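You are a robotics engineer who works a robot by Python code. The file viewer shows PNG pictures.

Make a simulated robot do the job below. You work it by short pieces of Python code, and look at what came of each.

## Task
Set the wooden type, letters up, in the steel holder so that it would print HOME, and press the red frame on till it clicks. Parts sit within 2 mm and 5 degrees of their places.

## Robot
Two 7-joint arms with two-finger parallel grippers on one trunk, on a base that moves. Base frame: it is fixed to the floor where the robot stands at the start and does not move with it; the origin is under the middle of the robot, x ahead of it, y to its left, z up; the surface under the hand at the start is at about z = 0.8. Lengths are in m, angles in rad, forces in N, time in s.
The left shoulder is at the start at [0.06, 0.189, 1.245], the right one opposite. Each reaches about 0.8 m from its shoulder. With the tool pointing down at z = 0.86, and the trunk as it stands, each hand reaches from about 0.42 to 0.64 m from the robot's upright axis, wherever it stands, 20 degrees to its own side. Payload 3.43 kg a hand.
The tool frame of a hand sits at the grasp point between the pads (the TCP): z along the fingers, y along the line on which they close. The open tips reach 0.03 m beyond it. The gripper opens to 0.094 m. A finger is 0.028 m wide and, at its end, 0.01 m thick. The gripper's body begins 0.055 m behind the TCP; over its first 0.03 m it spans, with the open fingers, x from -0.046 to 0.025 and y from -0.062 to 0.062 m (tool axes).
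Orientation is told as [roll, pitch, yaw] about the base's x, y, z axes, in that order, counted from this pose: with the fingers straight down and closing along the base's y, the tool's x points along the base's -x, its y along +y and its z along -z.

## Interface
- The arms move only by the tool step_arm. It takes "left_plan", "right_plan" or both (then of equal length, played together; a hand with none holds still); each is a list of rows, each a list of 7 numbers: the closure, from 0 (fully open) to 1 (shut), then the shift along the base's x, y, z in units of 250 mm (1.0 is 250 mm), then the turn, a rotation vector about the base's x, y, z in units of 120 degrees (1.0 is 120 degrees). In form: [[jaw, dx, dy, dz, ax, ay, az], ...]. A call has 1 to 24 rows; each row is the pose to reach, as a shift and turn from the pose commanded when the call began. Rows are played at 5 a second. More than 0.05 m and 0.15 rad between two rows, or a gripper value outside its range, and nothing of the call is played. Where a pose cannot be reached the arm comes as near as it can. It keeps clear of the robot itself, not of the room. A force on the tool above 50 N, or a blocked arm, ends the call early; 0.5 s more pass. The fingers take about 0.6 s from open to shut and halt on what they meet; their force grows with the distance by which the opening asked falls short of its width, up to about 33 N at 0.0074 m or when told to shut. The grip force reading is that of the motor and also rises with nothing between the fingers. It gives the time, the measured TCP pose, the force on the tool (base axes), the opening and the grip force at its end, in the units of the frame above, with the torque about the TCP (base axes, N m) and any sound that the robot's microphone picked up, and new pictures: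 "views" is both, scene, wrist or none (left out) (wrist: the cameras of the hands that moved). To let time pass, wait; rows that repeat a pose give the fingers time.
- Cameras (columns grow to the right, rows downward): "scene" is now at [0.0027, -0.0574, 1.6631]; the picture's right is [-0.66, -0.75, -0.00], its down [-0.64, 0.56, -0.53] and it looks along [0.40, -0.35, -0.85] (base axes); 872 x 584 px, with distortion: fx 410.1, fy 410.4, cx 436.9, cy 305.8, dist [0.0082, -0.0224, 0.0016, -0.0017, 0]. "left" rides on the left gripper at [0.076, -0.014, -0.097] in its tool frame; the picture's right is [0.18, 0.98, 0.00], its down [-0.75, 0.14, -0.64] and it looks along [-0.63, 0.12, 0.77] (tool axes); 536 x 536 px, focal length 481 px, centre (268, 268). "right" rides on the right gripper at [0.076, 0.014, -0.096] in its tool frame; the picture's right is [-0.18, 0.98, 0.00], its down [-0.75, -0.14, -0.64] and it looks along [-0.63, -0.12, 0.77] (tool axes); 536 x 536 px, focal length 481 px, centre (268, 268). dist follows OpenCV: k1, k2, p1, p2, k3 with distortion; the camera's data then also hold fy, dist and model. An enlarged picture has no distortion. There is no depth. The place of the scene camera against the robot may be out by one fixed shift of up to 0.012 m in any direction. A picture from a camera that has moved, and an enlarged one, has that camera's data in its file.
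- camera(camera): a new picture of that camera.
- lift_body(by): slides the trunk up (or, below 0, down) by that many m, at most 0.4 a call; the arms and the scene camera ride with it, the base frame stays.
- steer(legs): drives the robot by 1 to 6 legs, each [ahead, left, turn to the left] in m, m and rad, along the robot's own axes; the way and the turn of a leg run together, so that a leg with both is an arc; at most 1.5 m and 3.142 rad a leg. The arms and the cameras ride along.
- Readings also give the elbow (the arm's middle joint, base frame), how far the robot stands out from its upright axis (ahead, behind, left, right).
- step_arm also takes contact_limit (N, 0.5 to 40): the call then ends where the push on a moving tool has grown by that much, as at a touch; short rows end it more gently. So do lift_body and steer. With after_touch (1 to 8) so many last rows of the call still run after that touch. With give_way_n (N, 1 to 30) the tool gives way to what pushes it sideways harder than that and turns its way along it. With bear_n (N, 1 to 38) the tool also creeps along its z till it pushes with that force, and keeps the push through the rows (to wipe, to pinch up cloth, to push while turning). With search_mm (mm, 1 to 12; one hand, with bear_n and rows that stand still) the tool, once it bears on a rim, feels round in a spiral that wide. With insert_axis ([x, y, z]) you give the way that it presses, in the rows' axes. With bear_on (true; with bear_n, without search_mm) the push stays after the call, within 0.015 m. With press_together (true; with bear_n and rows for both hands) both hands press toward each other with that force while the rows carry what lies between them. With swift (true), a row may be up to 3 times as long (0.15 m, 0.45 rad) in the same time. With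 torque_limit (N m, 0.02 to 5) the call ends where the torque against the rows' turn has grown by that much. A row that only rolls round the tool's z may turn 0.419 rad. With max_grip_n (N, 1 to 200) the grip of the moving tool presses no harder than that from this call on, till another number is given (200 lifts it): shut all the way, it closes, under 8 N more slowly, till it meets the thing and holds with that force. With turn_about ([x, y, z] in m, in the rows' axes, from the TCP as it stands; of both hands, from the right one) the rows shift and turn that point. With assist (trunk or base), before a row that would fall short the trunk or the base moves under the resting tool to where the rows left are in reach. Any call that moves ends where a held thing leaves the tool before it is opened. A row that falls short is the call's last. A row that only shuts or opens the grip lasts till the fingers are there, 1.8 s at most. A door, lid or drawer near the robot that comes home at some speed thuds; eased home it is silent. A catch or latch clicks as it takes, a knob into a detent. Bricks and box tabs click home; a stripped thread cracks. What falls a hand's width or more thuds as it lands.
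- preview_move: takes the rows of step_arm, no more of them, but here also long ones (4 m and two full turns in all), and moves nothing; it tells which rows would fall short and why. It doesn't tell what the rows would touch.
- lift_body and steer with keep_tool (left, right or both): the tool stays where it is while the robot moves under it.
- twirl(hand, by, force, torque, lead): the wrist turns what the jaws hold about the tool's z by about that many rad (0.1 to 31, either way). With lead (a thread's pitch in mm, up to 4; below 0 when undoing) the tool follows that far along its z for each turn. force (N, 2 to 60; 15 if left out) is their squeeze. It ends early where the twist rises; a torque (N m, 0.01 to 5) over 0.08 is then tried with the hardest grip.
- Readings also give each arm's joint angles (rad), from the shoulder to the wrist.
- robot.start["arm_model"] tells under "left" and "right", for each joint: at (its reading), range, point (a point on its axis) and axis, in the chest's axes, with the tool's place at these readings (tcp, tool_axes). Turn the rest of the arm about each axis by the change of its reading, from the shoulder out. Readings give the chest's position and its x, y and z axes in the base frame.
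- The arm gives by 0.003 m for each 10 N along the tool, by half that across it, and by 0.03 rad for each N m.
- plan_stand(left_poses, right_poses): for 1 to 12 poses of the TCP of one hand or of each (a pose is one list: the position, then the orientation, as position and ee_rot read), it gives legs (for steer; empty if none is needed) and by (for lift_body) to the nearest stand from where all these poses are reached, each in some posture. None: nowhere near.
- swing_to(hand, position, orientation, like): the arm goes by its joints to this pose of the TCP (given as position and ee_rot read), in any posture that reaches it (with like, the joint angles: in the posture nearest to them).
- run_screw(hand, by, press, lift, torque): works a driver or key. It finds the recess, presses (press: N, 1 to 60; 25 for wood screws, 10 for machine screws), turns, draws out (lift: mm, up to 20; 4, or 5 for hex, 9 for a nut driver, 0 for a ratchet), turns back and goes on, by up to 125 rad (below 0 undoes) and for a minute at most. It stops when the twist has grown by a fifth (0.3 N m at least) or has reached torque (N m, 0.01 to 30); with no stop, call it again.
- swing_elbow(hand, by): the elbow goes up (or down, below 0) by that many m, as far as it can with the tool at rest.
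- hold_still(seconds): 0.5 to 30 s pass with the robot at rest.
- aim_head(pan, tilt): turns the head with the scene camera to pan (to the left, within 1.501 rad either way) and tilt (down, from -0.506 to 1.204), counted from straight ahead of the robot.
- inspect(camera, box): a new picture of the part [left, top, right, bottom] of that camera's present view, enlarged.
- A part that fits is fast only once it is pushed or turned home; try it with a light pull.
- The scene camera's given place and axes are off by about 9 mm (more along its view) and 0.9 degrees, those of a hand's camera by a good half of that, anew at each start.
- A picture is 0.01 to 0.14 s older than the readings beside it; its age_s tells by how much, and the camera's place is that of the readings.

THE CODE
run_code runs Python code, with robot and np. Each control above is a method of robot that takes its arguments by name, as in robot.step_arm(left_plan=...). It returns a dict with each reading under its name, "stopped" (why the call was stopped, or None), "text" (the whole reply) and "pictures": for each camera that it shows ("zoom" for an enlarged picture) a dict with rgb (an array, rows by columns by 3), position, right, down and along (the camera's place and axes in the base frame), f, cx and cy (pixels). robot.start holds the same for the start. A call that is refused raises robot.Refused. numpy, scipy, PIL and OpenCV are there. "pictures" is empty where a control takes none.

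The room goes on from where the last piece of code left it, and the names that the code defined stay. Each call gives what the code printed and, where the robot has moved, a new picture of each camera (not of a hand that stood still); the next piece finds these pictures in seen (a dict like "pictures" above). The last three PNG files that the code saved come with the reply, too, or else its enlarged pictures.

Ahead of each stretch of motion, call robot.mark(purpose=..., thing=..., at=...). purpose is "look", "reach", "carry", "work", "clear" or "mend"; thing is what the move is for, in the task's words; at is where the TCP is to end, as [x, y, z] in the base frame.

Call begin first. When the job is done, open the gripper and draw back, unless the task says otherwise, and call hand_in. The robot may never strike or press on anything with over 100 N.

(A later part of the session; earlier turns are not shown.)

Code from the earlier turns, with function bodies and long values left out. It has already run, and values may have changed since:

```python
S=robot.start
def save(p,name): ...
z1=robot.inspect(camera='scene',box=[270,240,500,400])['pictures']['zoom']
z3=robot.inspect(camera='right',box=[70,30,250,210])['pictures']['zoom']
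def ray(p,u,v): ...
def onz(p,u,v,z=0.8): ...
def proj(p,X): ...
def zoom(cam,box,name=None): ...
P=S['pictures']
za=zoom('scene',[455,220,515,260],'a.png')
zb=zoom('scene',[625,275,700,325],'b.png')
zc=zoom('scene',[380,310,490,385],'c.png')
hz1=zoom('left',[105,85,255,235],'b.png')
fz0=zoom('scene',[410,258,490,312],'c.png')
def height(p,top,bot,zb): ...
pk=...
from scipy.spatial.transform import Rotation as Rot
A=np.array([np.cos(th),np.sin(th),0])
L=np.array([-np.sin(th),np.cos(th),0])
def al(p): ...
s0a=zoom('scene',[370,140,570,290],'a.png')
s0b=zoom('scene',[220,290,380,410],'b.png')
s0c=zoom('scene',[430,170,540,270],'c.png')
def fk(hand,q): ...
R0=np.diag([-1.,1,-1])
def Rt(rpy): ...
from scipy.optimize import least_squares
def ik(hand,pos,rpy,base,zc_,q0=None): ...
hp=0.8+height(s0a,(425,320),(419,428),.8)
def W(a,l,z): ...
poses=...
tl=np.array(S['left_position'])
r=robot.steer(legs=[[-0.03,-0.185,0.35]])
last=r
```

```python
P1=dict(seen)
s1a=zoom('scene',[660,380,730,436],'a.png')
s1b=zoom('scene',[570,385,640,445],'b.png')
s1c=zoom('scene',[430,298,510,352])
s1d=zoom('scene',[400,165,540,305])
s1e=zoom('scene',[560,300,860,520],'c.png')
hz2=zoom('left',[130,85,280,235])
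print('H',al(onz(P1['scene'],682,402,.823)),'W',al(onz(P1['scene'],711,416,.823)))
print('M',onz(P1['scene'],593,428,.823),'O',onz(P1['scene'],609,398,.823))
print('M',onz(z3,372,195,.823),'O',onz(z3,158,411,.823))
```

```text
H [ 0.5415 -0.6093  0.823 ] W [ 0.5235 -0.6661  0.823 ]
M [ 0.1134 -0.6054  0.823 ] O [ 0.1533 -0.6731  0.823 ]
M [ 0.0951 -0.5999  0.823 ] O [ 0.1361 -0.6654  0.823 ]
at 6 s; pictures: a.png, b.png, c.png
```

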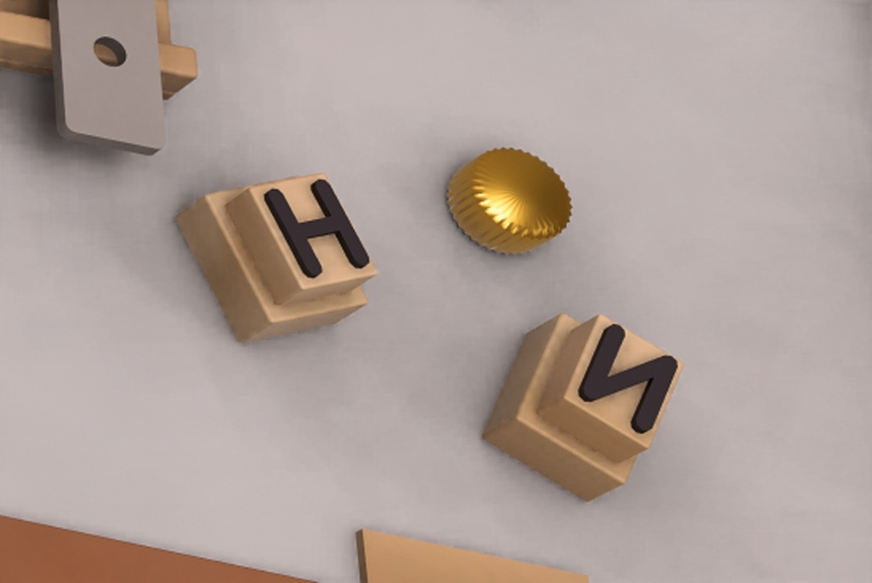

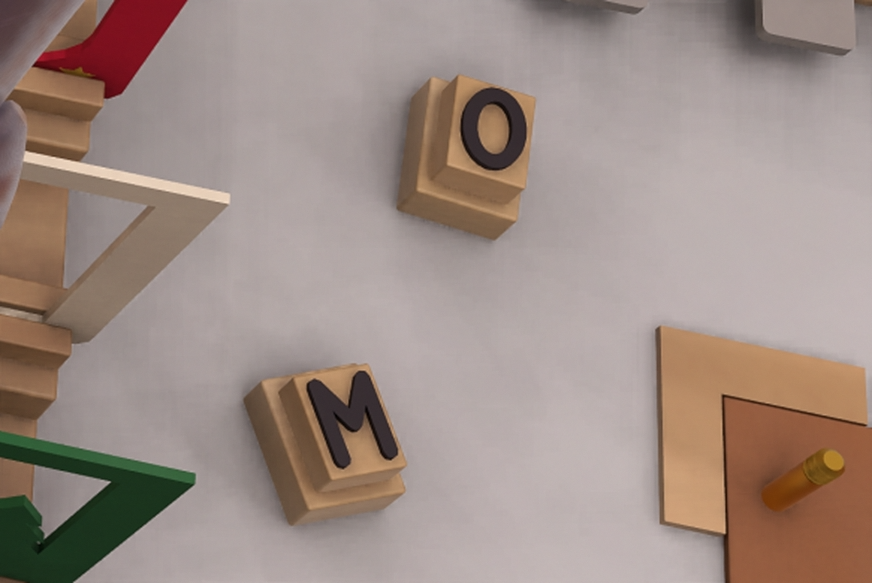

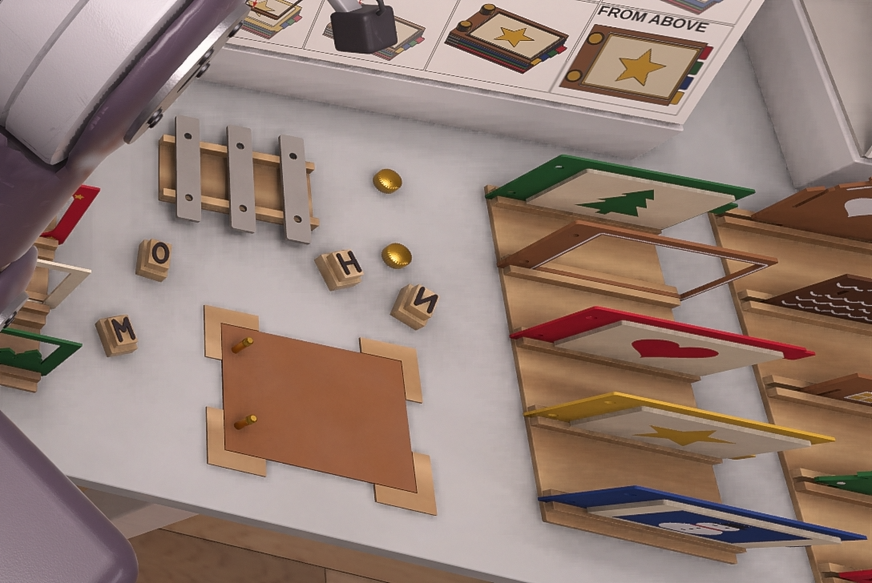

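```python
def corr(p,c):
    Rm=np.stack([p['right'],p['down'],p['along']],1);U,_,Vt=np.linalg.svd(Rm);Rm=U@Vt
    q=dict(p);q['position']=np.array(p['position'])+Rm@c[:3];R2=Rm@Rot.from_rotvec(c[3:6]).as_matrix()
    q['right'],q['down'],q['along']=R2.T;return q
save(hz2,'a.png');save(s1c,'b.png');save(s1d,'c.png')
```

```text
at 6 s; pictures: a.png, b.png, c.png
```

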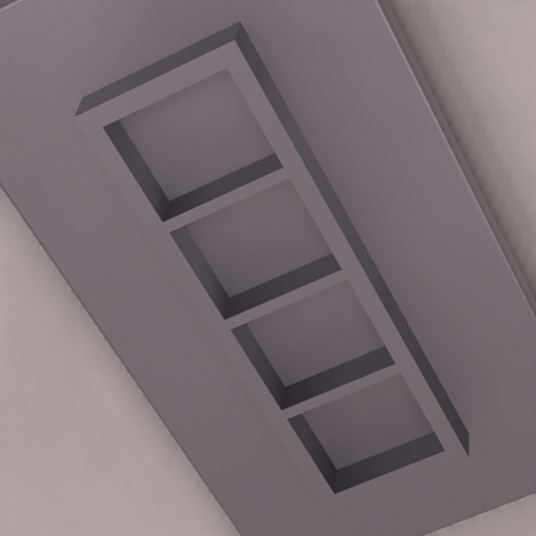

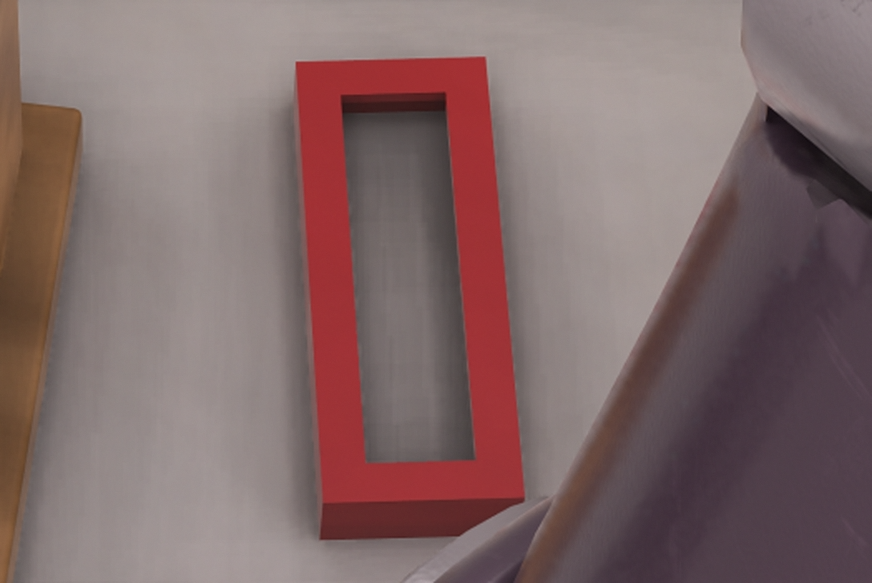

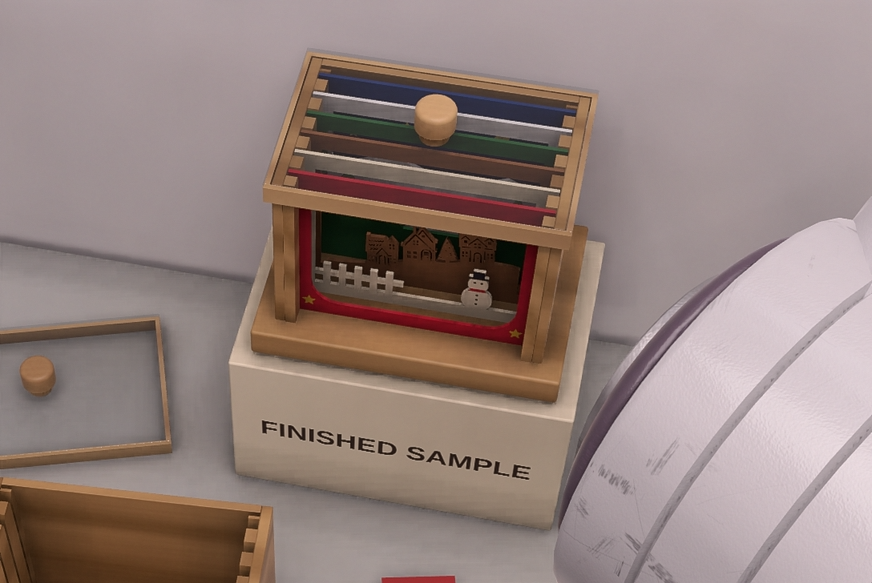

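```python
PAR={};PRI={}
def par(n,v,s): PAR[n]=np.atleast_1d(np.array(v,float));PRI[n]=(PAR[n].copy(),np.ones_like(PAR[n])*s)
par('scene',[0]*6,np.array([.008,.008,.012,.012,.012,.012]));par('left',[0]*6,np.array([.003,.003,.005,.007,.007,.007]));par('right',[0]*6,np.array([.003,.003,.005,.007,.007,.007]))
par('zt',.8,.01)
par('hold',[.456,-.1,-.63],np.array([.1,.1,1]));par('frame',[.433,-.475,1.196],np.array([.1,.1,1]))
par('M',[.095,-.6,-.27],np.array([.1,.1,1]));par('O',[.136,-.665,-.74],np.array([.1,.1,1]));par('H',[.07,-.8,-.2],np.array([.1,.1,1]));par('E',[.477,-.641,.14],np.array([.1,.1,1]))
par('pk',[.0228,.0288,.0253],.002) # pocket x,y,pitch
par('ho',[.107,.037,.006,.016],.002) # outer x,y, plate top, rim top
par('ty',[.022,.028,.012,.017,.022,.022],.002)
par('fr',[.111,.043,.017,.092,.0235],.003)
par('st0',[0,0,0],np.array([.002,.002,.003]))
def loc(m,Q):
    k=m[0]
    if k=='pk': _,i,sx,sy=m[:4];return np.array([(1.5-i)*Q['pk'][2]+sx*Q['pk'][0]/2,sy*Q['pk'][1]/2,Q['ho'][3]])
    sx,sy=m[1:3]
    if k=='ot': return np.array([sx*Q['ho'][0]/2,sy*Q['ho'][1]/2,Q['ho'][3]])
    if k=='ob': return np.array([sx*Q['ho'][0]/2,sy*Q['ho'][1]/2,Q['ho'][2]])
    t=Q['ty'];f=Q['fr']
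    if k=='b0': return np.array([sx*t[0]/2,sy*t[1]/2,0])
    if k=='b1': return np.array([sx*t[0]/2,sy*t[1]/2,t[2]])
    if k=='t0': return np.array([sx*t[3]/2,sy*t[4]/2,t[2]])
    if k=='t1': return np.array([sx*t[3]/2,sy*t[4]/2,t[5]])
    if k=='f0': return np.array([sx*f[0]/2,sy*f[1]/2,0])
    if k=='f1': return np.array([sx*f[0]/2,sy*f[1]/2,f[2]])
    if k=='fw': return np.array([sx*f[3]/2,sy*f[4]/2,f[2]])
def Rz(a): c,s=np.cos(a),np.sin(a);return np.array([[c,-s,0],[s,c,0],[0,0,1]])
def wpt(o,m,Q):
    if m is None: return Q[o]
    return Rz(Q[o][2])@loc(m,Q)+np.array([Q[o][0],Q[o][1],Q['zt'][0]])
VIEWS=[]
def add(cam,pose,pic,obs,sig=1.5):
    if pose not in PAR: par(pose,[0]*6,np.array([.0003]*3+[.001]*3))
    VIEWS.append((cam,pose,pic,obs,sig))
def campic(cam,pose,pic,Q=None):
    Q=Q or PAR
    q=corr(pic,Q[cam]+(Q[pose] if pose in Q else 0))
    if pose and pose.endswith('_0'):
        R=Rz(Q['st0'][2]);q['position']=R@q['position']+np.r_[Q['st0'][:2],0]
        for k in('right','down','along'): q[k]=R@q[k]
    return q
EXTRA=[]
def solve(show=()):
    ks=list(PAR);ix=np.cumsum([0]+[len(PAR[k]) for k in ks])
    sc_=np.concatenate([np.minimum(PRI[k][1],.003) for k in ks])
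    un=lambda x:{k:x[ix[i]:ix[i+1]] for i,k in enumerate(ks)}
    def f(x,rep=False):
        Q=un(x);res=[(Q[k]-PRI[k][0])/PRI[k][1] for k in ks];rp=[]
        for cam,pose,pic,obs,sig in VIEWS:
            e=proj(campic(cam,pose,pic,Q),np.array([wpt(o,m,Q) for o,m,_ in obs]))-np.array([u for *_,u in obs]);res.append(e.ravel()/sig);rp.append((pose,round(float(np.abs(e).max()),1)))
        for g in EXTRA: res.append(g(Q))
        return rp if rep else np.concatenate(res)
    s=least_squares(f,np.concatenate([PAR[k] for k in ks]),x_scale=sc_,loss='soft_l1',f_scale=2.5)
    PAR.update(un(s.x));sd=un(np.sqrt(np.diag(np.linalg.inv(s.jac.T@s.jac))))
    print(f(s.x,True))
    for k in show: print(k,PAR[k],'+-',sd[k])
C4=[(1,-1),(-1,-1),(-1,1),(1,1)]
def pko(pk): return [('hold',('pk',i)+c,u) for i,q in enumerate(pk) for c,u in zip(C4,q) if u]
def ob(o,k,us): return [(o,(k,)+c,u) for c,u in zip(C4,us) if u]
add('left','L_0',hz1,pko(pk)+ob('hold','ot',[(122,44),(507,390),None,(11,166)])+ob('hold','ob',[(132,27),(508,368)]))
add('left','L1',hz2,pko([[(229,67),(284,167),(163,222),(103,126)],[(290,178),(341,269),(225,320),(169,232)],[(348,279),(395,363),(281,410),(231,329)],[(400,373),(444,451),(334,493),(287,419)]])+ob('hold','ot',[(235,39),(469,457),None,(74,116)])+ob('hold','ob',[(240,21),(467,435),None,(83,96)]))
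add('scene','S_0',s0b,ob('hold','ot',[(662,386),(426,405),None,(662,313)]))
add('scene','S_0',fz0,ob('frame','f1',[(430,68),(602,431),(426,484),(262,117)])+ob('frame','fw',[(407,107),(548,410),(452,439),(313,134)])+ob('frame','f0',[None,(598,472),(425,525),(263,159)]))
add('scene','S1',s1c,ob('frame','f1',[(486,57),(524,497),(322,502),(296,62)])+ob('frame','fw',[(446,92),(475,460),(365,462),(341,95)])+ob('frame','f0',[None,None,(320,540)]))
add('right','R_0',z3,ob('M','t1',[(331,143),(413,146),(411,245),(335,241)])+ob('M','b1',[(326,111),(430,115),(428,238)])+ob('M','b0',[(331,93),(429,97)])+ob('O','t1',[(141,359),(210,391),(176,459),(110,428)])+ob('O','b0',[(160,301),(241,343)]),2)
add('scene','S1',s1b,ob('M','t1',[(407,466),(333,482),(293,376),(368,362)])+ob('M','b0',[None,(290,526),(243,400)])+ob('O','t1',[(526,190),(447,165),(457,74),(536,97)])+ob('O','b0',[(495,240),(396,209)]),2)
add('scene','S1',s1a,ob('H','t1',[(377,273),(301,289),(246,186),(323,173)])+ob('H','b0',[None,(243,343),(176,218)])+ob('H','b1',[(368,301),(272,323),(205,194)]),2)
add('scene','S_0',zb,ob('H','t1',[(330,266),(272,299)])+ob('H','b0',[None,(228,375)]),2)
add('scene','S_0',za,ob('E','t1',[(493,272),(443,322),(353,268)])+ob('E','b1',[(507,311),(441,377),(331,308)])+ob('E','b0',[(502,354),(438,419),(326,351)]),2)
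def free(n,x0,*vs):
    par(n,x0,.3)
    for cam,pose,pic,u in vs: add(cam,pose,pic,[(n,None,u)],2)
free('green',[.1,-.55,.9],('right','R_0',P['right'],(299,62)),('scene','S1',s1b,(195,474)))
free('white',[.1,-.55,.9],('right','R_0',P['right'],(272,217)),('scene','S1',s1b,(229,194)))
free('red',[.15,-.55,.9],('right','R_0',P['right'],(227,308)),('scene','S1',s1e,(100,186)))
free('lidFR',[.5,-.6,1],('scene','S_0',s0a,(401,149)),('scene','S1',s1d,(572,236)))
free('pedFR',[.5,-.6,.9],('scene','S_0',s0a,(425,320)),('scene','S1',s1d,(574,421)))
free('pedFL0',[.5,-.5,.8],('scene','S_0',s0a,(137,451)),('scene','S1',s1d,(236,473)))
free('jig',[.05,-.7,.8],('right','R_0',z3,(30,197)),('scene','S1',s1b,(660,327)))
free('strip',[.1,-.8,.82],('scene','S1',s1a,(160,147)));PRI['strip'][1][2]=.002
solve(['scene','left','right','st0','zt','hold','frame','H','O','M','E','pk','ho','ty','fr'])
for k in ['green','white','red','lidFR','pedFR','pedFL0','jig','strip','H','O','M','E']: print(k,al(PAR[k]))
```

```text
[('L_0', 1.5), ('L1', 1.6), ('S_0', 1.2), ('S_0', 1.0), ('S1', 1.2), ('R_0', 4.6), ('S1', 2.3), ('S1', 1.9), ('S_0', 1.4), ('S_0', 1.6), ('R_0', 48.1), ('S1', 2.2), ('R_0', 0.9), ('S1', 0.4), ('R_0', 0.7), ('S1', 0.9), ('S_0', 1.1), ('S1', 1.1), ('S_0', 0.6), ('S1', 0.6), ('S_0', 0.5), ('S1', 0.5), ('R_0', 0.8), ('S1', 0.9), ('S1', 0.0)]
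scene [-0.0035  0.0134 -0.0072  0.0011 -0.0034  0.0073] +- [0.0042 0.0038 0.0056 0.0037 0.0042 0.0046]
left [-0.0016 -0.0019 -0.0023  0.0011  0.0003  0.0008] +- [0.0026 0.0025 0.0036 0.0045 0.0056 0.0053]
right [0.0025 0.0024 0.0022 0.0024 0.0089 0.0036] +- [0.0029 0.0027 0.0037 0.0056 0.0059 0.005 ]
st0 [ 0.0024  0.     -0.0005] +- [0.0012 0.0012 0.0012]
zt [0.8021] +- [0.0039]
hold [ 0.4531 -0.1017 -2.206 ] +- [0.0033 0.0032 0.006 ]
frame [ 0.4272 -0.461   2.7614] +- [0.0032 0.0028 0.0052]
H [ 0.0726 -0.7934 -1.7713] +- [0.004  0.0045 0.0104]
O [ 0.1398 -0.658  -2.3055] +- [0.0035 0.0036 0.0107]
M [ 0.0995 -0.5938 -1.8039] +- [0.0034 0.0033 0.0093]
E [ 0.4695 -0.6264 -1.4219] +- [0.0037 0.0035 0.0119]
pk [0.0225 0.0285 0.0251] +- [0.0002 0.0003 0.0002]
ho [0.1061 0.0367 0.0064 0.0162] +- [0.0009 0.0004 0.0014 0.0014]
ty [0.0213 0.0271 0.0126 0.0166 0.0215 0.0237] +- [0.0003 0.0003 0.0004 0.0002 0.0002 0.0003]
fr [-0.1108 -0.0427  0.0174 -0.0923 -0.0235] +- [0.0009 0.0004 0.0004 0.0008 0.0003]
green [ 0.3867 -0.3764  0.8902]
white [ 0.4289 -0.3707  0.928 ]
red [ 0.4892 -0.3714  0.9401]
lidFR [ 0.7477 -0.1654  1.0343]
pedFR [ 0.7348 -0.1847  0.9055]
pedFL0 [0.7274 0.0111 0.809 ]
jig [ 0.4682 -0.4955  0.806 ]
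strip [ 0.5353 -0.5771  0.82  ]
H [ 0.5209 -0.6028 -1.7713]
O [ 0.4967 -0.4536 -2.3055]
M [ 0.4265 -0.4249 -1.8039]
E [ 0.7464 -0.236  -1.4219]
at 6 s; pictures: none, as the robot has not moved
```

```python
PAR['frame'][2]-=np.pi;PRI['frame'][0][2]=PAR['frame'][2];PAR['fr']=np.abs(PAR['fr'])
for k in ['hold','H','O','M','E']: PRI[k][0][2]=PAR[k][2]
VIEWS[10][3][0]=('green',None,(312,117))
solve(['zt','hold','frame','H','O','M','E','fr']);print(al(PAR['green']))
CMD={h:[np.array(last[h+'_position']),Rot.from_euler('xyz',last[h+'_ee_rot']),0.] for h in('left','right')}
def ori(yaw,tilt=0): return Rot.from_euler('xyz',[0,tilt,yaw])
def tcp(tip,R): return np.array(tip)+R.apply([0,0,.03])
def row(h,p,R,j):
    p0,Rc,_=CMD[h];return [float(j)]+list((np.array(p)-p0)/.25)+list((R*Rc.inv()).as_rotvec()/np.radians(120))
def pocket(i,z): return np.r_[wpt('hold',('pk',i,0,0),PAR)[:2],z]
def pv(h,ps):
    r=robot.preview_move(**{h+'_plan':[row(h,p,R,.6) for p,R in ps]});print(r['text'])
yh=PAR['hold'][2]
for n,i,t in [('H',0,0),('O',1,0),('O',1,.15),('M',2,.25),('E',3,.2),('E',3,.3)]:
    Ra=ori(PAR[n][2],t);Rb=ori(yh,t);x=PAR[n][:2]
    print(n,t);pv('right',[(tcp([*x,.95],Ra),Ra),(tcp([*x,.815],Ra),Ra),(tcp([*x,.95],Ra),Ra),(tcp(W(.55,-.2,1.0),Ra),Ra),(tcp(pocket(i,.95),Rb),Rb),(tcp(pocket(i,.82),Rb),Rb)])
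pv('left',[(W(.16,.2,1.05),ori(-.85))])
```

```text
[('L_0', 1.4), ('L1', 1.6), ('S_0', 1.3), ('S_0', 1.1), ('S1', 1.2), ('R_0', 4.7), ('S1', 2.0), ('S1', 1.8), ('S_0', 1.4), ('S_0', 1.6), ('R_0', 1.4), ('S1', 0.6), ('R_0', 0.3), ('S1', 0.1), ('R_0', 0.9), ('S1', 1.1), ('S_0', 1.2), ('S1', 1.2), ('S_0', 0.6), ('S1', 0.6), ('S_0', 0.5), ('S1', 0.5), ('R_0', 0.7), ('S1', 0.7), ('S1', 0.0)]
zt [0.7993] +- [0.0037]
hold [ 0.4554 -0.0993 -2.2056] +- [0.0032 0.003  0.006 ]
frame [ 0.4293 -0.4623 -0.3804] +- [0.0031 0.0027 0.0051]
H [ 0.0712 -0.7977 -1.7719] +- [0.0039 0.0042 0.0104]
O [ 0.1391 -0.661  -2.3056] +- [0.0034 0.0034 0.0106]
M [ 0.0983 -0.5961 -1.8043] +- [0.0033 0.0031 0.0092]
E [ 0.4721 -0.6293 -1.4223] +- [0.0036 0.0033 0.0119]
fr [0.112  0.0431 0.0175 0.0934 0.0238] +- [0.0008 0.0004 0.0004 0.0007 0.0003]
[ 0.3812 -0.3738  0.9059]
H 0
right hand would fall short: row 6 (row 6: the arm would meet the other arm; short by 0.047 m and 0.0 rad; the last pose is in reach with the trunk moved by -0.05 m; with assist the robot looks for a place from which the rows are in reach)
O 0
right hand would fall short: row 6 (row 6: the arm would meet the other arm; short by 0.074 m and 0.0 rad; the last pose is in reach with the trunk moved by -0.1 m; with assist the robot looks for a place from which the rows are in reach)
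O 0.15
right hand would fall short: row 6 (row 6: the arm would meet the other arm; short by 0.064 m and 0.0 rad; the last pose is in reach with the trunk moved by -0.1 m; with assist the robot looks for a place from which the rows are in reach)
M 0.25
right hand would fall short: row 6 (row 6: the arm would meet the other arm; short by 0.049 m and 0.0 rad; the last pose is in reach with the trunk moved by -0.1 m; with assist the robot looks for a place from which the rows are in reach)
E 0.2
right hand would fall short: row 6 (row 6: the arm would meet the other arm; short by 0.072 m and 0.0 rad; the last pose is in reach with the trunk moved by -0.1 m; with assist the robot looks for a place from which the rows are in reach)
E 0.3
right hand would fall short: row 1, 2, 3, 6 (row 1: joint 6 at its end (1 is at the shoulder); short by 0.028 m and 0.192 rad; the last pose is in reach with the trunk moved by -0.1 m; with assist the robot looks for a place from which the rows are in reach)
every row is in reach
at 6 s; pictures: scene
```

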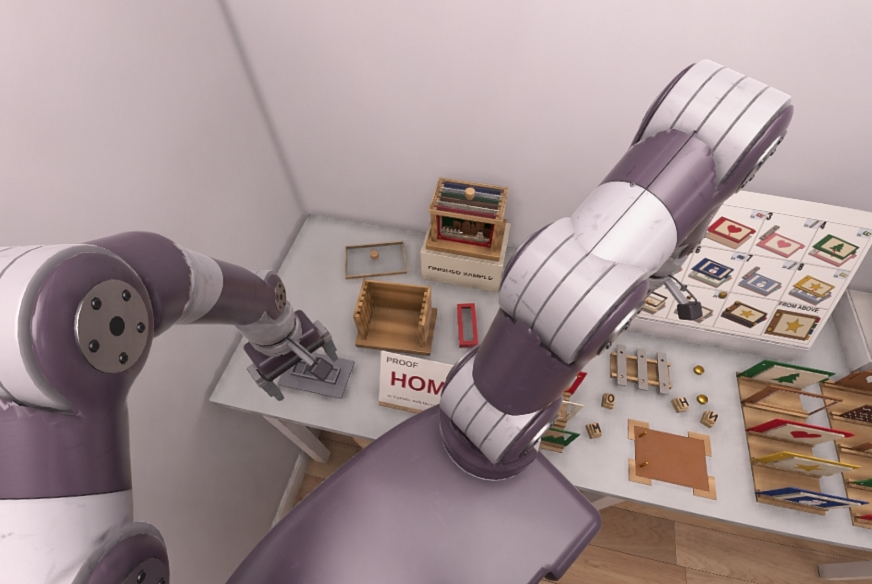

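```python
fo1=zoom('right',[20,160,160,300]);fo2=zoom('right',[390,100,530,240]);fo_r=last
from scipy.ndimage import gaussian_filter1d
from scipy.spatial.transform import Slerp
def jaw(g): return float(np.clip(1-g/.094,0,1))
def dense(h,wps,rnd=.025):
    ps=[CMD[h][0]]+[np.array(w[0]) for w in wps];Rs=[CMD[h][1]]+[w[1] for w in wps]
    d=[max(np.linalg.norm(ps[i+1]-ps[i]),(Rs[i+1]*Rs[i].inv()).magnitude()/3,1e-6) for i in range(len(wps))]
    s=np.r_[0,np.cumsum(d)];t=np.linspace(0,s[-1],600)
    X=np.stack([np.interp(t,s,np.array(ps)[:,k]) for k in range(3)],1)
    V=(Slerp(s,Rot.concatenate(Rs))(t)*Rs[0].inv()).as_rotvec()
    Y=np.c_[X,V]
    if len(wps)>1 and rnd>0:
        Yp=np.r_[2*Y[0]-Y[:0:-1],Y,2*Y[-1]-Y[-2::-1]];Y=gaussian_filter1d(Yp,min(rnd/s[-1]*600,100),axis=0)[599:1199]
    u=np.r_[0,np.cumsum(np.maximum(np.linalg.norm(np.diff(Y[:,:3],axis=0),axis=1),np.linalg.norm(np.diff(Y[:,3:],axis=0),axis=1)/3)+1e-12)]
    return Y,u
def prof(n):
    if n<3: return np.arange(1,n+1)/n
    w=np.ones(n);w[0]=w[-1]=.4
    if n>5: w[1]=w[-2]=.8
    return np.cumsum(w)/w.sum()
def plan(h,wps,j=None,step=.04,n=None,rnd=.025,jspan=(0,.7)):
    Y,u=dense(h,wps,rnd)
    if n is None:
        n=1
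        while np.diff(np.r_[0,prof(n)]).max()*u[-1]>step: n+=1
    f=prof(n);Z=np.stack([np.interp(f*u[-1],u,Y[:,k]) for k in range(6)],1)
    j0=CMD[h][2];j=j0 if j is None else j
    js=j0+(j-j0)*np.clip((f-jspan[0])/(jspan[1]-jspan[0]),0,1)
    return [[float(js[i])]+[float(v) for v in (Z[i,:3]-CMD[h][0])/.25]+[float(v) for v in Z[i,3:]/np.radians(120)] for i in range(n)]
LOG=[]
def run(left=None,right=None,**kw):
    global last
    a={}
    if left is not None:a['left_plan']=left
    if right is not None:a['right_plan']=right
    r=robot.step_arm(**a,**kw);last=r
    for h,pl in(('left',left),('right',right)):
        if pl is None: continue
        e=np.array(pl[-1]);m=np.array(r[h+'_position']);Rm=Rot.from_euler('xyz',r[h+'_ee_rot'])
        if r['stopped'] or 'bear_n' in kw or 'give_way_n' in kw: CMD[h]=[m,Rm,e[0]]
        else: CMD[h]=[CMD[h][0]+e[1:4]*.25,Rot.from_rotvec(e[4:]*np.radians(120))*CMD[h][1],e[0]]
        print(h,'pos',m,'err mm',((m-CMD[h][0])*1e3).round(2),'rot',r[h+'_ee_rot'],'F',r[h+'_contact_force'],'T',r[h+'_torque'],'gap',r[h+'_finger_gap'],r[h+'_grip_force'],'q',r[h+'_joint angles'])
    LOG.append((r,{h:list(v) for h,v in CMD.items()}))
    print('chest',r['chest position'],r['text'].split('head pan, tilt')[1].split('\n',1)[-1]);return r
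Rl=ori(-.80,-.25);pl_=W(.19,.2,.99)
RH=ori(PAR['H'][2]);pH=tcp([*PAR['H'][:2],.885],RH)
pr=plan('right',[(W(.53,-.58,1.03),ori(-1.35)),(pH,RH)],jaw(.034),step=.044)
pl=plan('left',[(pl_,Rl)],n=len(pr));print(len(pr))
print(robot.preview_move(left_plan=pl,right_plan=pr)['text'])
robot.mark(purpose="reach",thing="wooden type H",at=[float(v) for v in pH])
r=run(pl,pr)
```

```text
18
every row is in reach
left pos [0.2712 0.0526 0.9906] err mm [0.29 0.58 0.6 ] rot [0.003, -0.251, -0.801] F [0.4, 0.6, 0.1] T [-0.04, 0.0, 0.03] gap 0.0942 0.0 q [-0.073, -0.239, 1.396, 1.644, 0.806, 0.3, -1.815]
right pos [ 0.0703 -0.796   0.9157] err mm [-0.93  1.69  0.7 ] rot [-0.006, 0.0, -1.766] F [0.2, -0.5, -0.2] T [0.04, 0.02, 0.0] gap 0.0329 0.0 q [1.984, 1.035, 0.276, 1.286, -0.009, 0.546, 0.11]
chest [-0.0004, -0.1691, 1.247] stops so far: 1
at 11 s; pictures: scene, right, left, 035_zoom.png, 036_zoom.png
```

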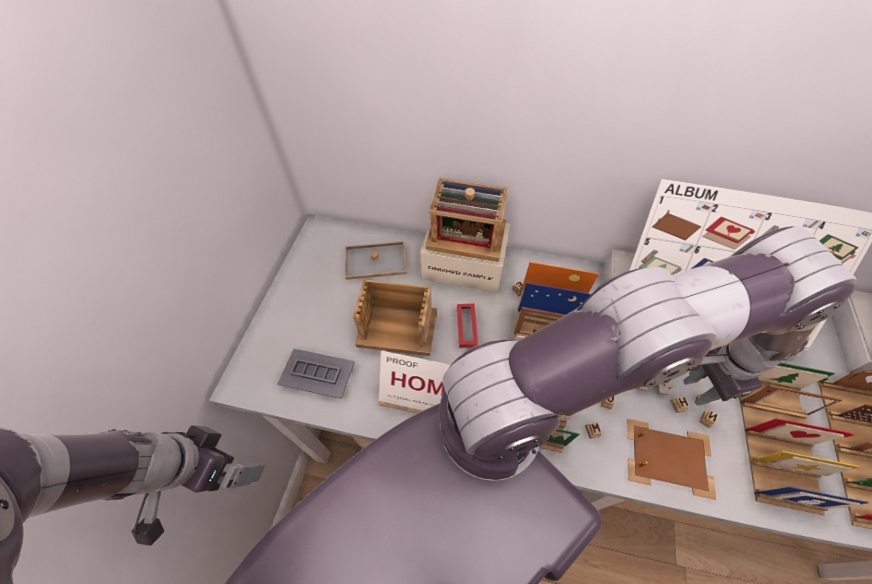

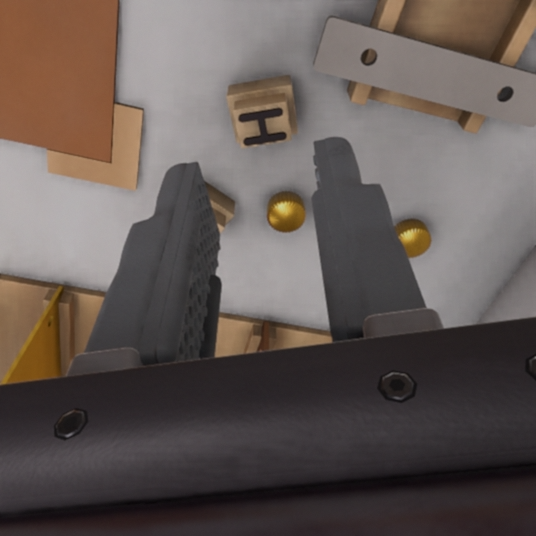

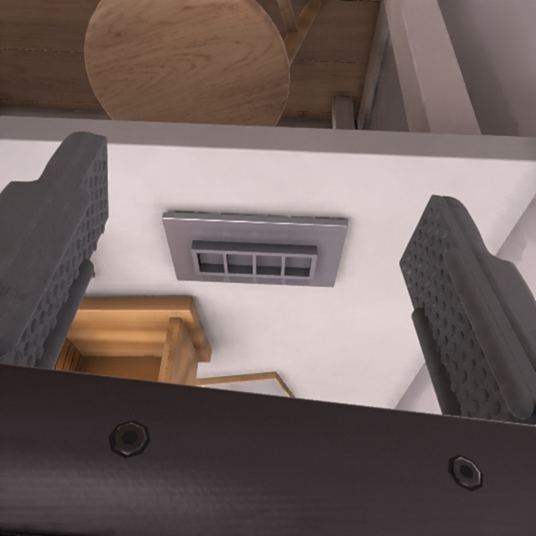

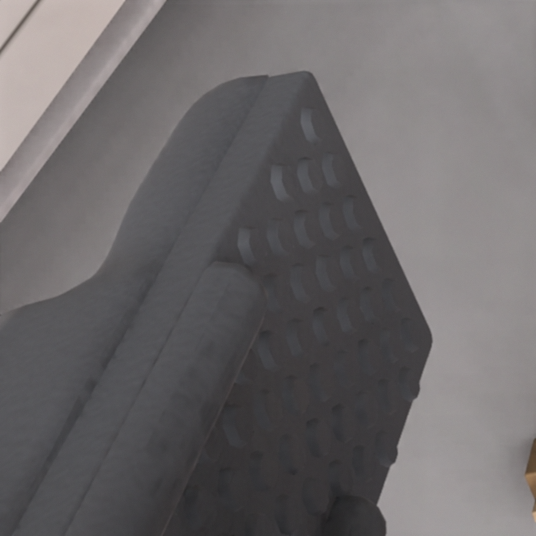

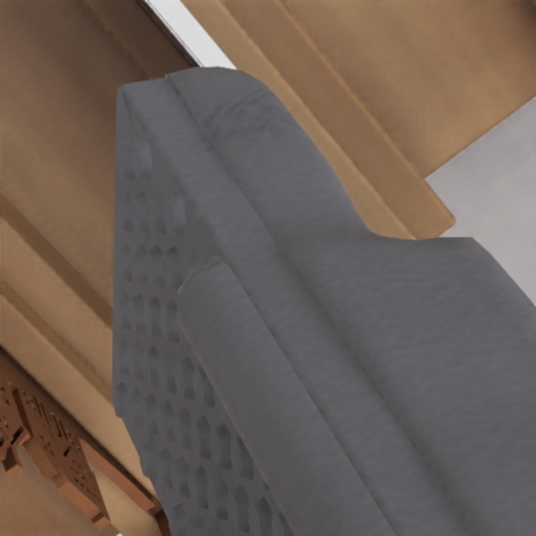

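```python
P2=dict(seen);r2=last
r2a=zoom('right',[205,55,325,175],'a.png')
r2b=zoom('right',[150,100,370,320],'b.png')
l2=zoom('left',[180,185,330,335],'c.png')
```

```text
at 11 s; pictures: a.png, b.png, c.png
```

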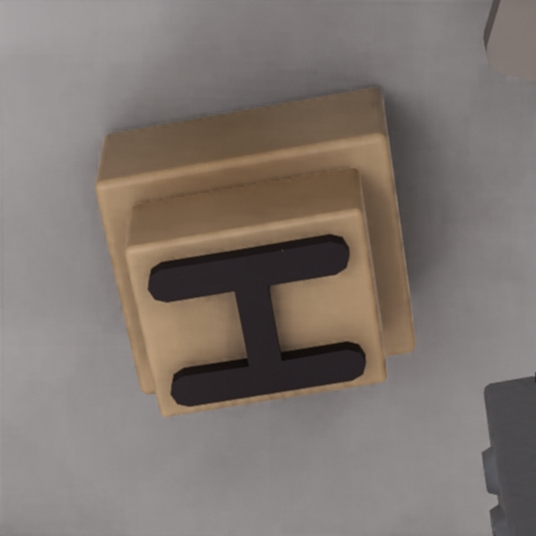

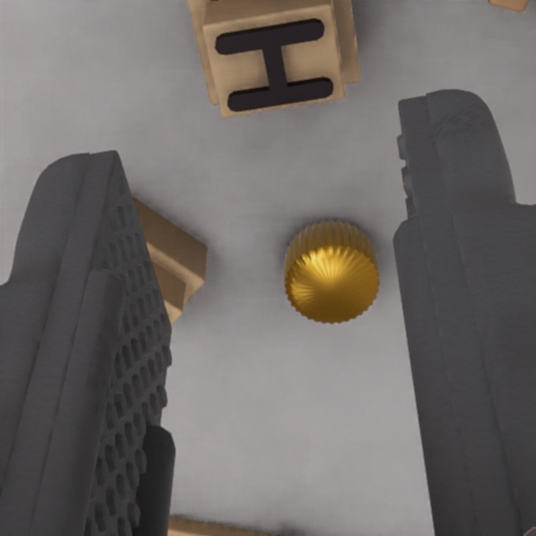

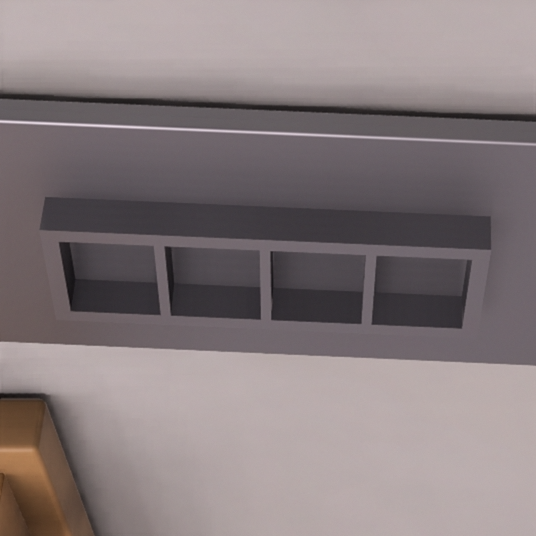

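```python
s2a=zoom('scene',[272,342,362,402],'a.png')
s2b=zoom('scene',[485,250,615,337],'b.png')
s2c=zoom('scene',[100,415,295,555],'c.png')
```

```text
at 11 s; pictures: a.png, b.png, c.png
```

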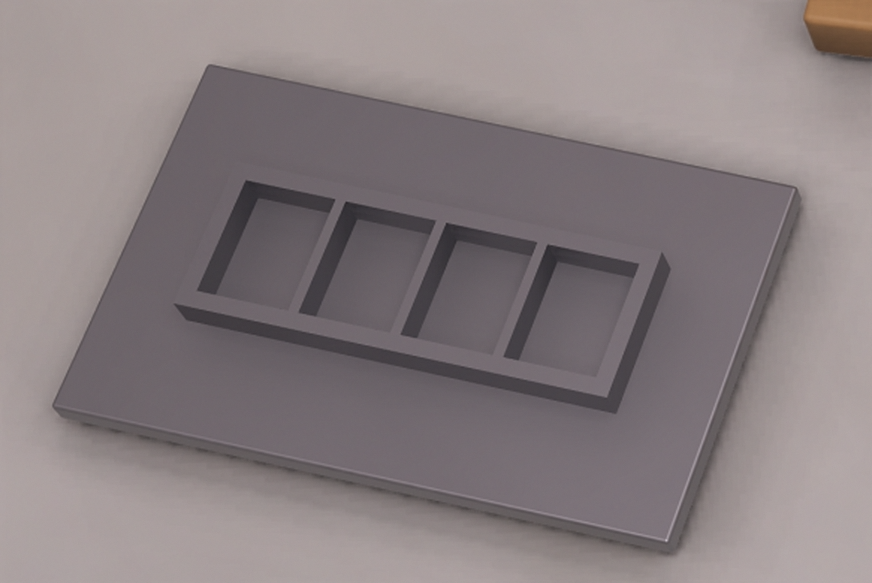

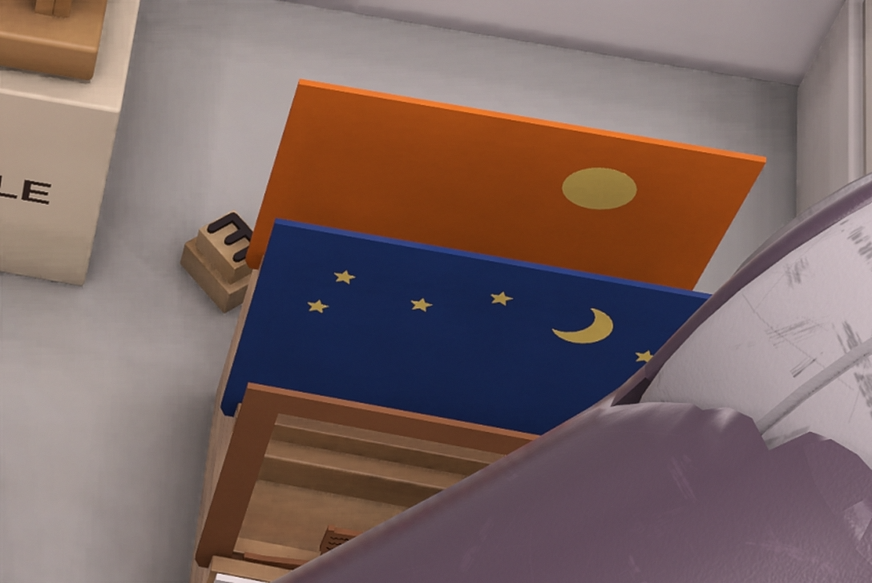

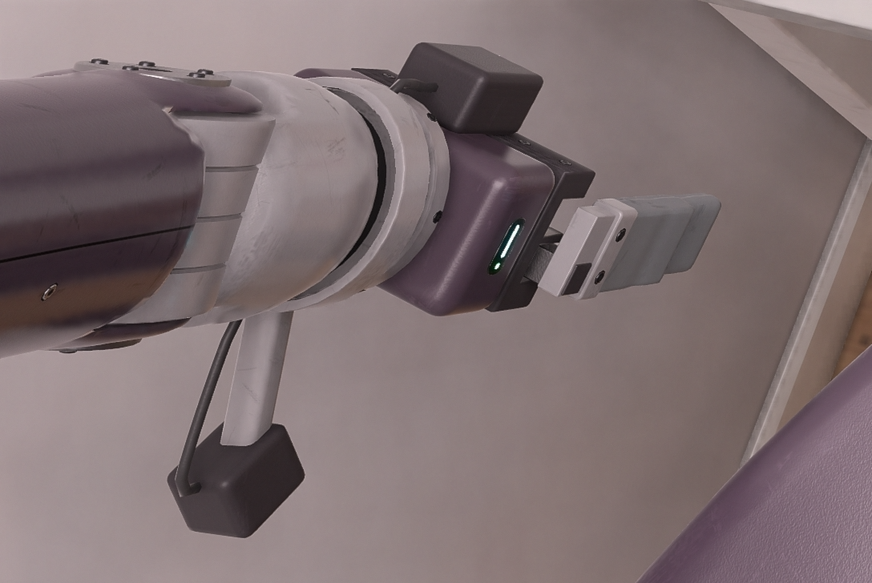

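```python
def toolpose(r,h='right'): return np.array(r[h+'_position']),Rt(r[h+'_ee_rot'])
cs=[]
for r_,p_ in [(S,P['right']),(fo_r,P1['right']),(r2,P2['right'])]:
    t,R=toolpose(r_);cs.append([R.T@(p_['position']-t)]+[R.T@p_[k] for k in('right','down','along')])
cs=np.array(cs);print(cs[:,0]);CT=cs.mean(0)
def intool(pic):
    q=dict(pic);q['position'],q['right'],q['down'],q['along']=CT;return q
par('tip',[.0125,.001,.03],np.array([.002,.001,.0007]))
TIPS=[(fo1,.0941,1,-1,(311,70)),(fo1,.0941,-1,-1,(434,342)),(fo2,.0941,1,1,(117,85)),(r2b,.0329,1,-1,(117,150)),(r2b,.0329,-1,-1,(172,326)),(r2b,.0329,1,1,(398,100))]
def tipres(Q):
    return np.concatenate([(proj(corr(intool(p),Q['right']),[sx*Q['tip'][0],sy*(g/2+Q['tip'][1]),Q['tip'][2]])[0]-u)/2 for p,g,sx,sy,u in TIPS])
EXTRA.append(tipres)
add('right','R2',r2a,ob('H','t1',[(161,416),(125,249),(362,209),(386,380)])+ob('H','b1',[(141,394),(96,182),(387,135),(414,351)])+ob('H','b0',[None,(107,134),(383,87)]),2)
add('left','L2',l2,pko([[(59,241),(154,246),(161,315),(70,311)],[(164,246),(260,250),(261,320),(171,316)],[(271,251),(366,255),(362,324),(272,320)],[(377,256),(473,260),(462,328),(372,324)]])+ob('hold','ot',[(40,229),(491,250)])+ob('hold','ob',[(46,197),(490,217)]))
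add('scene','S2',s2a,pko([[(596,378),(504,357),(548,245),(639,264)],[(493,355),(401,334),(447,223),(537,242)],[(390,332),(299,312),(346,202),(436,221)],[(288,310),(197,290),(246,180),(335,199)]])+ob('hold','ot',[(609,398),(173,304),None,(662,252)])+ob('hold','ob',[(617,413),(186,320),None,(671,267)]))
add('scene','S2',s2b,ob('E','b0',[None,(223,313),(180,264)]),2)
add('right','R2',P2['right'],[('strip',None,(313,67))],2);PRI['strip'][1][2]=.1
free('orangeL',[.45,-.6,1],('scene','S_0',s0c,(498,222)),('scene','S2',s2b,(299,82)))
free('orangeR',[.35,-.7,1],('scene','S_0',s0c,(853,195)),('scene','S2',s2b,(767,160)))
free('blueR',[.35,-.7,1],('right','R1',P1['right'],(218,295)));PRI['blueR'][0][2]=.975;PRI['blueR'][1][2]=.005
free('pedFR0',[.5,-.6,.8],('scene','S_0',s0c,(322,469)),('scene','S2',s2b,(82,286)))
solve(['scene','left','right','st0','zt','hold','frame','H','O','M','E','pk','ho','ty','fr','tip']);print(tipres(PAR)*2)
for k in ['green','white','red','lidFR','pedFR','pedFR0','orangeL','orangeR','jig','strip','H','O','M','E']: print(k,al(PAR[k]))
print('strip in H',Rz(PAR['H'][2]).T@(PAR['strip']-np.r_[PAR['H'][:2],PAR['zt']]))
print('H from tool',Rz(PAR['H'][2]).T@(np.r_[PAR['H'][:2],PAR['zt']]-toolpose(r2)[0]))
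```

```text
[[ 0.0779  0.0148 -0.0967]
 [ 0.0745  0.0153 -0.0974]
 [ 0.0777  0.0154 -0.0972]]
[('L_0', 1.6), ('L1', 1.7), ('S_0', 2.3), ('S_0', 1.0), ('S1', 1.1), ('R_0', 4.9), ('S1', 2.2), ('S1', 3.0), ('S_0', 2.0), ('S_0', 1.8), ('R_0', 0.9), ('S1', 0.4), ('R_0', 0.7), ('S1', 0.3), ('R_0', 0.8), ('S1', 1.0), ('S_0', 1.1), ('S1', 1.1), ('S_0', 0.6), ('S1', 0.6), ('S_0', 0.4), ('S1', 0.4), ('R_0', 0.7), ('S1', 0.8), ('S1', 0.4), ('R2', 2.4), ('L2', 1.3), ('S2', 1.6), ('S2', 1.3), ('R2', 0.8), ('S_0', 0.3), ('S2', 0.3), ('S_0', 0.4), ('S2', 0.3), ('R1', 0.0), ('S_0', 0.1), ('S2', 0.1)]
scene [-0.0025  0.0127 -0.0192  0.0016 -0.0045  0.0073] +- [0.0031 0.0026 0.0017 0.0029 0.0028 0.0013]
left [-0.0002 -0.0011 -0.0022  0.0003  0.0072 -0.0065] +- [0.0015 0.0017 0.0016 0.0034 0.0035 0.0023]
right [-0.0005  0.0027 -0.0024  0.0033  0.0073  0.0028] +- [0.0005 0.0007 0.0009 0.0036 0.003  0.0019]
st0 [ 0.0008  0.0006 -0.0011] +- [0.0006 0.0006 0.001 ]
zt [0.8011] +- [0.0013]
hold [ 0.4529 -0.098  -2.1966] +- [0.0006 0.0008 0.0021]
frame [ 0.4274 -0.4627 -0.3801] +- [0.0007 0.0008 0.002 ]
H [ 0.068  -0.7993 -1.7868] +- [0.0004 0.0006 0.0041]
O [ 0.1361 -0.6623 -2.306 ] +- [0.0004 0.0006 0.0096]
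M [ 0.0953 -0.5971 -1.8044] +- [0.0004 0.0005 0.0081]
E [ 0.4703 -0.6302 -1.4217] +- [0.0008 0.0009 0.0104]
pk [0.0226 0.0285 0.0252] +- [0.0001 0.0001 0.0001]
ho [0.1063 0.0368 0.0073 0.0171] +- [0.0003 0.0002 0.0013 0.0013]
ty [0.0216 0.0276 0.013  0.0167 0.0218 0.024 ] +- [0.0002 0.0002 0.0003 0.0001 0.0001 0.0003]
fr [0.1124 0.0433 0.0176 0.0937 0.0239] +- [0.0004 0.0002 0.0004 0.0004 0.0002]
tip [0.0138 0.0008 0.0301] +- [0.0001 0.0002 0.0007]
[-0.5916 -0.1733  0.2721 -2.1336  0.2187  0.7242  0.0374 -0.6939  0.0185
  3.2348 -0.2775  0.2537]
green [ 0.3791 -0.3762  0.9083]
white [ 0.4273 -0.3751  0.9292]
red [ 0.4882 -0.3758  0.9413]
lidFR [ 0.7503 -0.1672  1.0366]
pedFR [ 0.7375 -0.1867  0.9059]
pedFR0 [ 0.7331 -0.1864  0.8014]
orangeL [ 0.6809 -0.2376  1.0046]
orangeR [ 0.6827 -0.3795  1.0019]
jig [ 0.4675 -0.5019  0.8044]
strip [ 0.5348 -0.5839  0.82  ]
H [ 0.5206 -0.6103 -1.7868]
O [ 0.4962 -0.4593 -2.306 ]
M [ 0.425  -0.4301 -1.8044]
E [ 0.7493 -0.2387 -1.4217]
strip in H [-0.0187  0.0235  0.0189]
H from tool [ 0.0037 -0.0015 -0.1146]
at 11 s; pictures: none, as the robot has not moved
```

```python
for i in range(2):
    c=robot.camera(camera='right');print(c.keys(),c['pictures']['right']['position'],c.get('right_position'),c.get('right_ee_rot'))
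print(P2['right']['position'],r2a['position'],r2b['position'],P1['right']['position'],fo1['position'],P['right']['position'],z3['position'])
print(cs[:,1:])
for r_,p_ in [(S,P['left']),(fo_r,P1['left']),(r2,P2['left'])]:
    t,R=toolpose(r_,'left');print(R.T@(p_['position']-t))
print(CMD['right'][0],Rt(CMD['right'][1].as_euler('xyz')).T@(r2a['position']-CMD['right'][0]))
print(c['text'])
```

```text
dict_keys(['stopped', 'text', 'taken', 'pictures']) [ 0.101  -0.7229  1.0128] None None
dict_keys(['stopped', 'text', 'taken', 'pictures']) [ 0.101  -0.7229  1.0128] None None
[ 0.101  -0.7229  1.0128] [ 0.101  -0.7229  1.0128] [ 0.101  -0.7229  1.0128] [ 0.1596 -0.676   1.135 ] [ 0.1596 -0.676   1.135 ] [-0.009  -0.5326  1.1352] [-0.009  -0.5326  1.1352]
[[[-0.1844  0.9828  0.0002]
  [-0.7532 -0.1412 -0.6425]
  [-0.6315 -0.1185  0.7663]]

 [[-0.1827  0.9832  0.0003]
  [-0.7551 -0.1401 -0.6405]
  [-0.6298 -0.1172  0.768 ]]

 [[-0.1862  0.9826 -0.0001]
  [-0.753  -0.1427 -0.6424]
  [-0.6311 -0.1194  0.7664]]]
[ 0.0764 -0.0124 -0.0971]
[ 0.0747 -0.0148 -0.097 ]
[ 0.0773 -0.0148 -0.0973]
[ 0.0712 -0.7977  0.915 ] [ 0.0792  0.0142 -0.0978]
taken
at 11 s; pictures: none, as the robot has not moved
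```

```python
def campic(cam,pose,pic,Q=None):
    Q=Q or PAR
    q=corr(pic,Q[cam])
    if pose in Q:
        R=Rot.from_rotvec(Q[pose][3:]).as_matrix();q['position']=q['position']+Q[pose][:3]
        for k in('right','down','along'): q[k]=R@q[k]
    if pose and pose.endswith('_0'):
        R=Rz(Q['st0'][2]);q['position']=R@q['position']+np.r_[Q['st0'][:2],0]
        for k in('right','down','along'): q[k]=R@q[k]
    return q
PS=np.array([.001,.001,.0004,.001,.001,.002])
def add(cam,pose,pic,obs,sig=1.5):
    if pose not in PAR: par(pose,[0]*6,PS)
    VIEWS.append((cam,pose,pic,obs,sig))
for v in VIEWS: par(v[1],[0]*6,PS)
solve(['scene','left','right','st0','zt','hold','H','pk','ho','ty','fr','tip'])
def truetool(pose,pic):
    w=campic('right',pose,pic);t=corr(intool(pic),PAR['right'])
    Rw=np.stack([w[k] for k in('right','down','along')],1);Rc=np.stack([t[k] for k in('right','down','along')],1)
    R=Rw@Rc.T;return w['position']-R@t['position'],Rot.from_matrix(R@R0)
t,R=truetool('R2',r2a);print(t,R.as_euler('xyz'),CMD['right'][0],CMD['right'][1].as_euler('xyz'))
def goal(pose,pic,p,Rg):
    t,R=truetool(pose,pic);return CMD['right'][0]+(p-t),Rg*R.inv()*CMD['right'][1]
Rg=ori(PAR['H'][2]);g=goal('R2',r2a,tcp([*PAR['H'][:2],PAR['zt'][0]+.034],Rg),Rg)
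robot.mark(purpose="reach",thing="wooden type H",at=[float(v) for v in g[0]-[0,0,.018]])
r3=run(right=plan('right',[g],jaw(.031),step=.02))
r3a=zoom('right',[170,70,350,250],'a.png')
```

```text
[('L_0', 1.5), ('L1', 1.8), ('S_0', 2.1), ('S_0', 1.0), ('S1', 1.0), ('R_0', 4.9), ('S1', 2.1), ('S1', 2.9), ('S_0', 1.7), ('S_0', 1.7), ('R_0', 1.1), ('S1', 0.5), ('R_0', 0.6), ('S1', 0.3), ('R_0', 0.8), ('S1', 1.0), ('S_0', 1.1), ('S1', 1.1), ('S_0', 0.6), ('S1', 0.6), ('S_0', 0.3), ('S1', 0.3), ('R_0', 0.7), ('S1', 0.7), ('S1', 0.4), ('R2', 2.2), ('L2', 1.3), ('S2', 1.6), ('S2', 1.2), ('R2', 0.8), ('S_0', 0.2), ('S2', 0.2), ('S_0', 0.2), ('S2', 0.1), ('R1', 0.0), ('S_0', 0.1), ('S2', 0.1)]
scene [-0.0028  0.0131 -0.0184  0.0024 -0.0037  0.0081] +- [0.0034 0.0029 0.0021 0.0031 0.0031 0.002 ]
left [-0.0007 -0.001  -0.0013  0.0006  0.0061 -0.0056] +- [0.0017 0.0018 0.0018 0.0035 0.0038 0.0026]
right [-0.0003  0.0026 -0.0024  0.0026  0.0057  0.0029] +- [0.0006 0.0007 0.0009 0.004  0.0037 0.002 ]
st0 [ 0.0003  0.0004 -0.0006] +- [0.0009 0.0009 0.0015]
zt [0.8011] +- [0.0014]
hold [ 0.4533 -0.0989 -2.1976] +- [0.0012 0.0013 0.0026]
H [ 0.0678 -0.7994 -1.7872] +- [0.001  0.0011 0.0044]
pk [0.0225 0.0285 0.0251] +- [0.0001 0.0001 0.0001]
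ho [0.1063 0.0368 0.0069 0.0167] +- [0.0004 0.0002 0.0013 0.0013]
ty [0.0216 0.0276 0.0129 0.0167 0.0218 0.024 ] +- [0.0002 0.0002 0.0003 0.0001 0.0002 0.0003]
fr [0.1125 0.0433 0.0176 0.0937 0.0239] +- [0.0005 0.0002 0.0004 0.0004 0.0003]
tip [0.0138 0.0008 0.0301] +- [0.0001 0.0002 0.0007]
[ 0.0704 -0.7952  0.9159] [-0.0061 -0.0008 -1.7672] [ 0.0712 -0.7977  0.915 ] [ 0.      0.     -1.7719]
right pos [ 0.0686 -0.7989  0.8653] err mm [0.03 3.01 1.07] rot [0.003, 0.006, -1.794] F [-0.2, 0.5, 0.0] T [-0.02, 0.0, 0.03] gap 0.0298 0.0 q [1.991, 1.129, 0.363, 1.112, 0.007, 0.539, 0.115]
chest [-0.0006, -0.1693, 1.2406] stops so far: 1
at 12 s; pictures: scene, right, a.png
```

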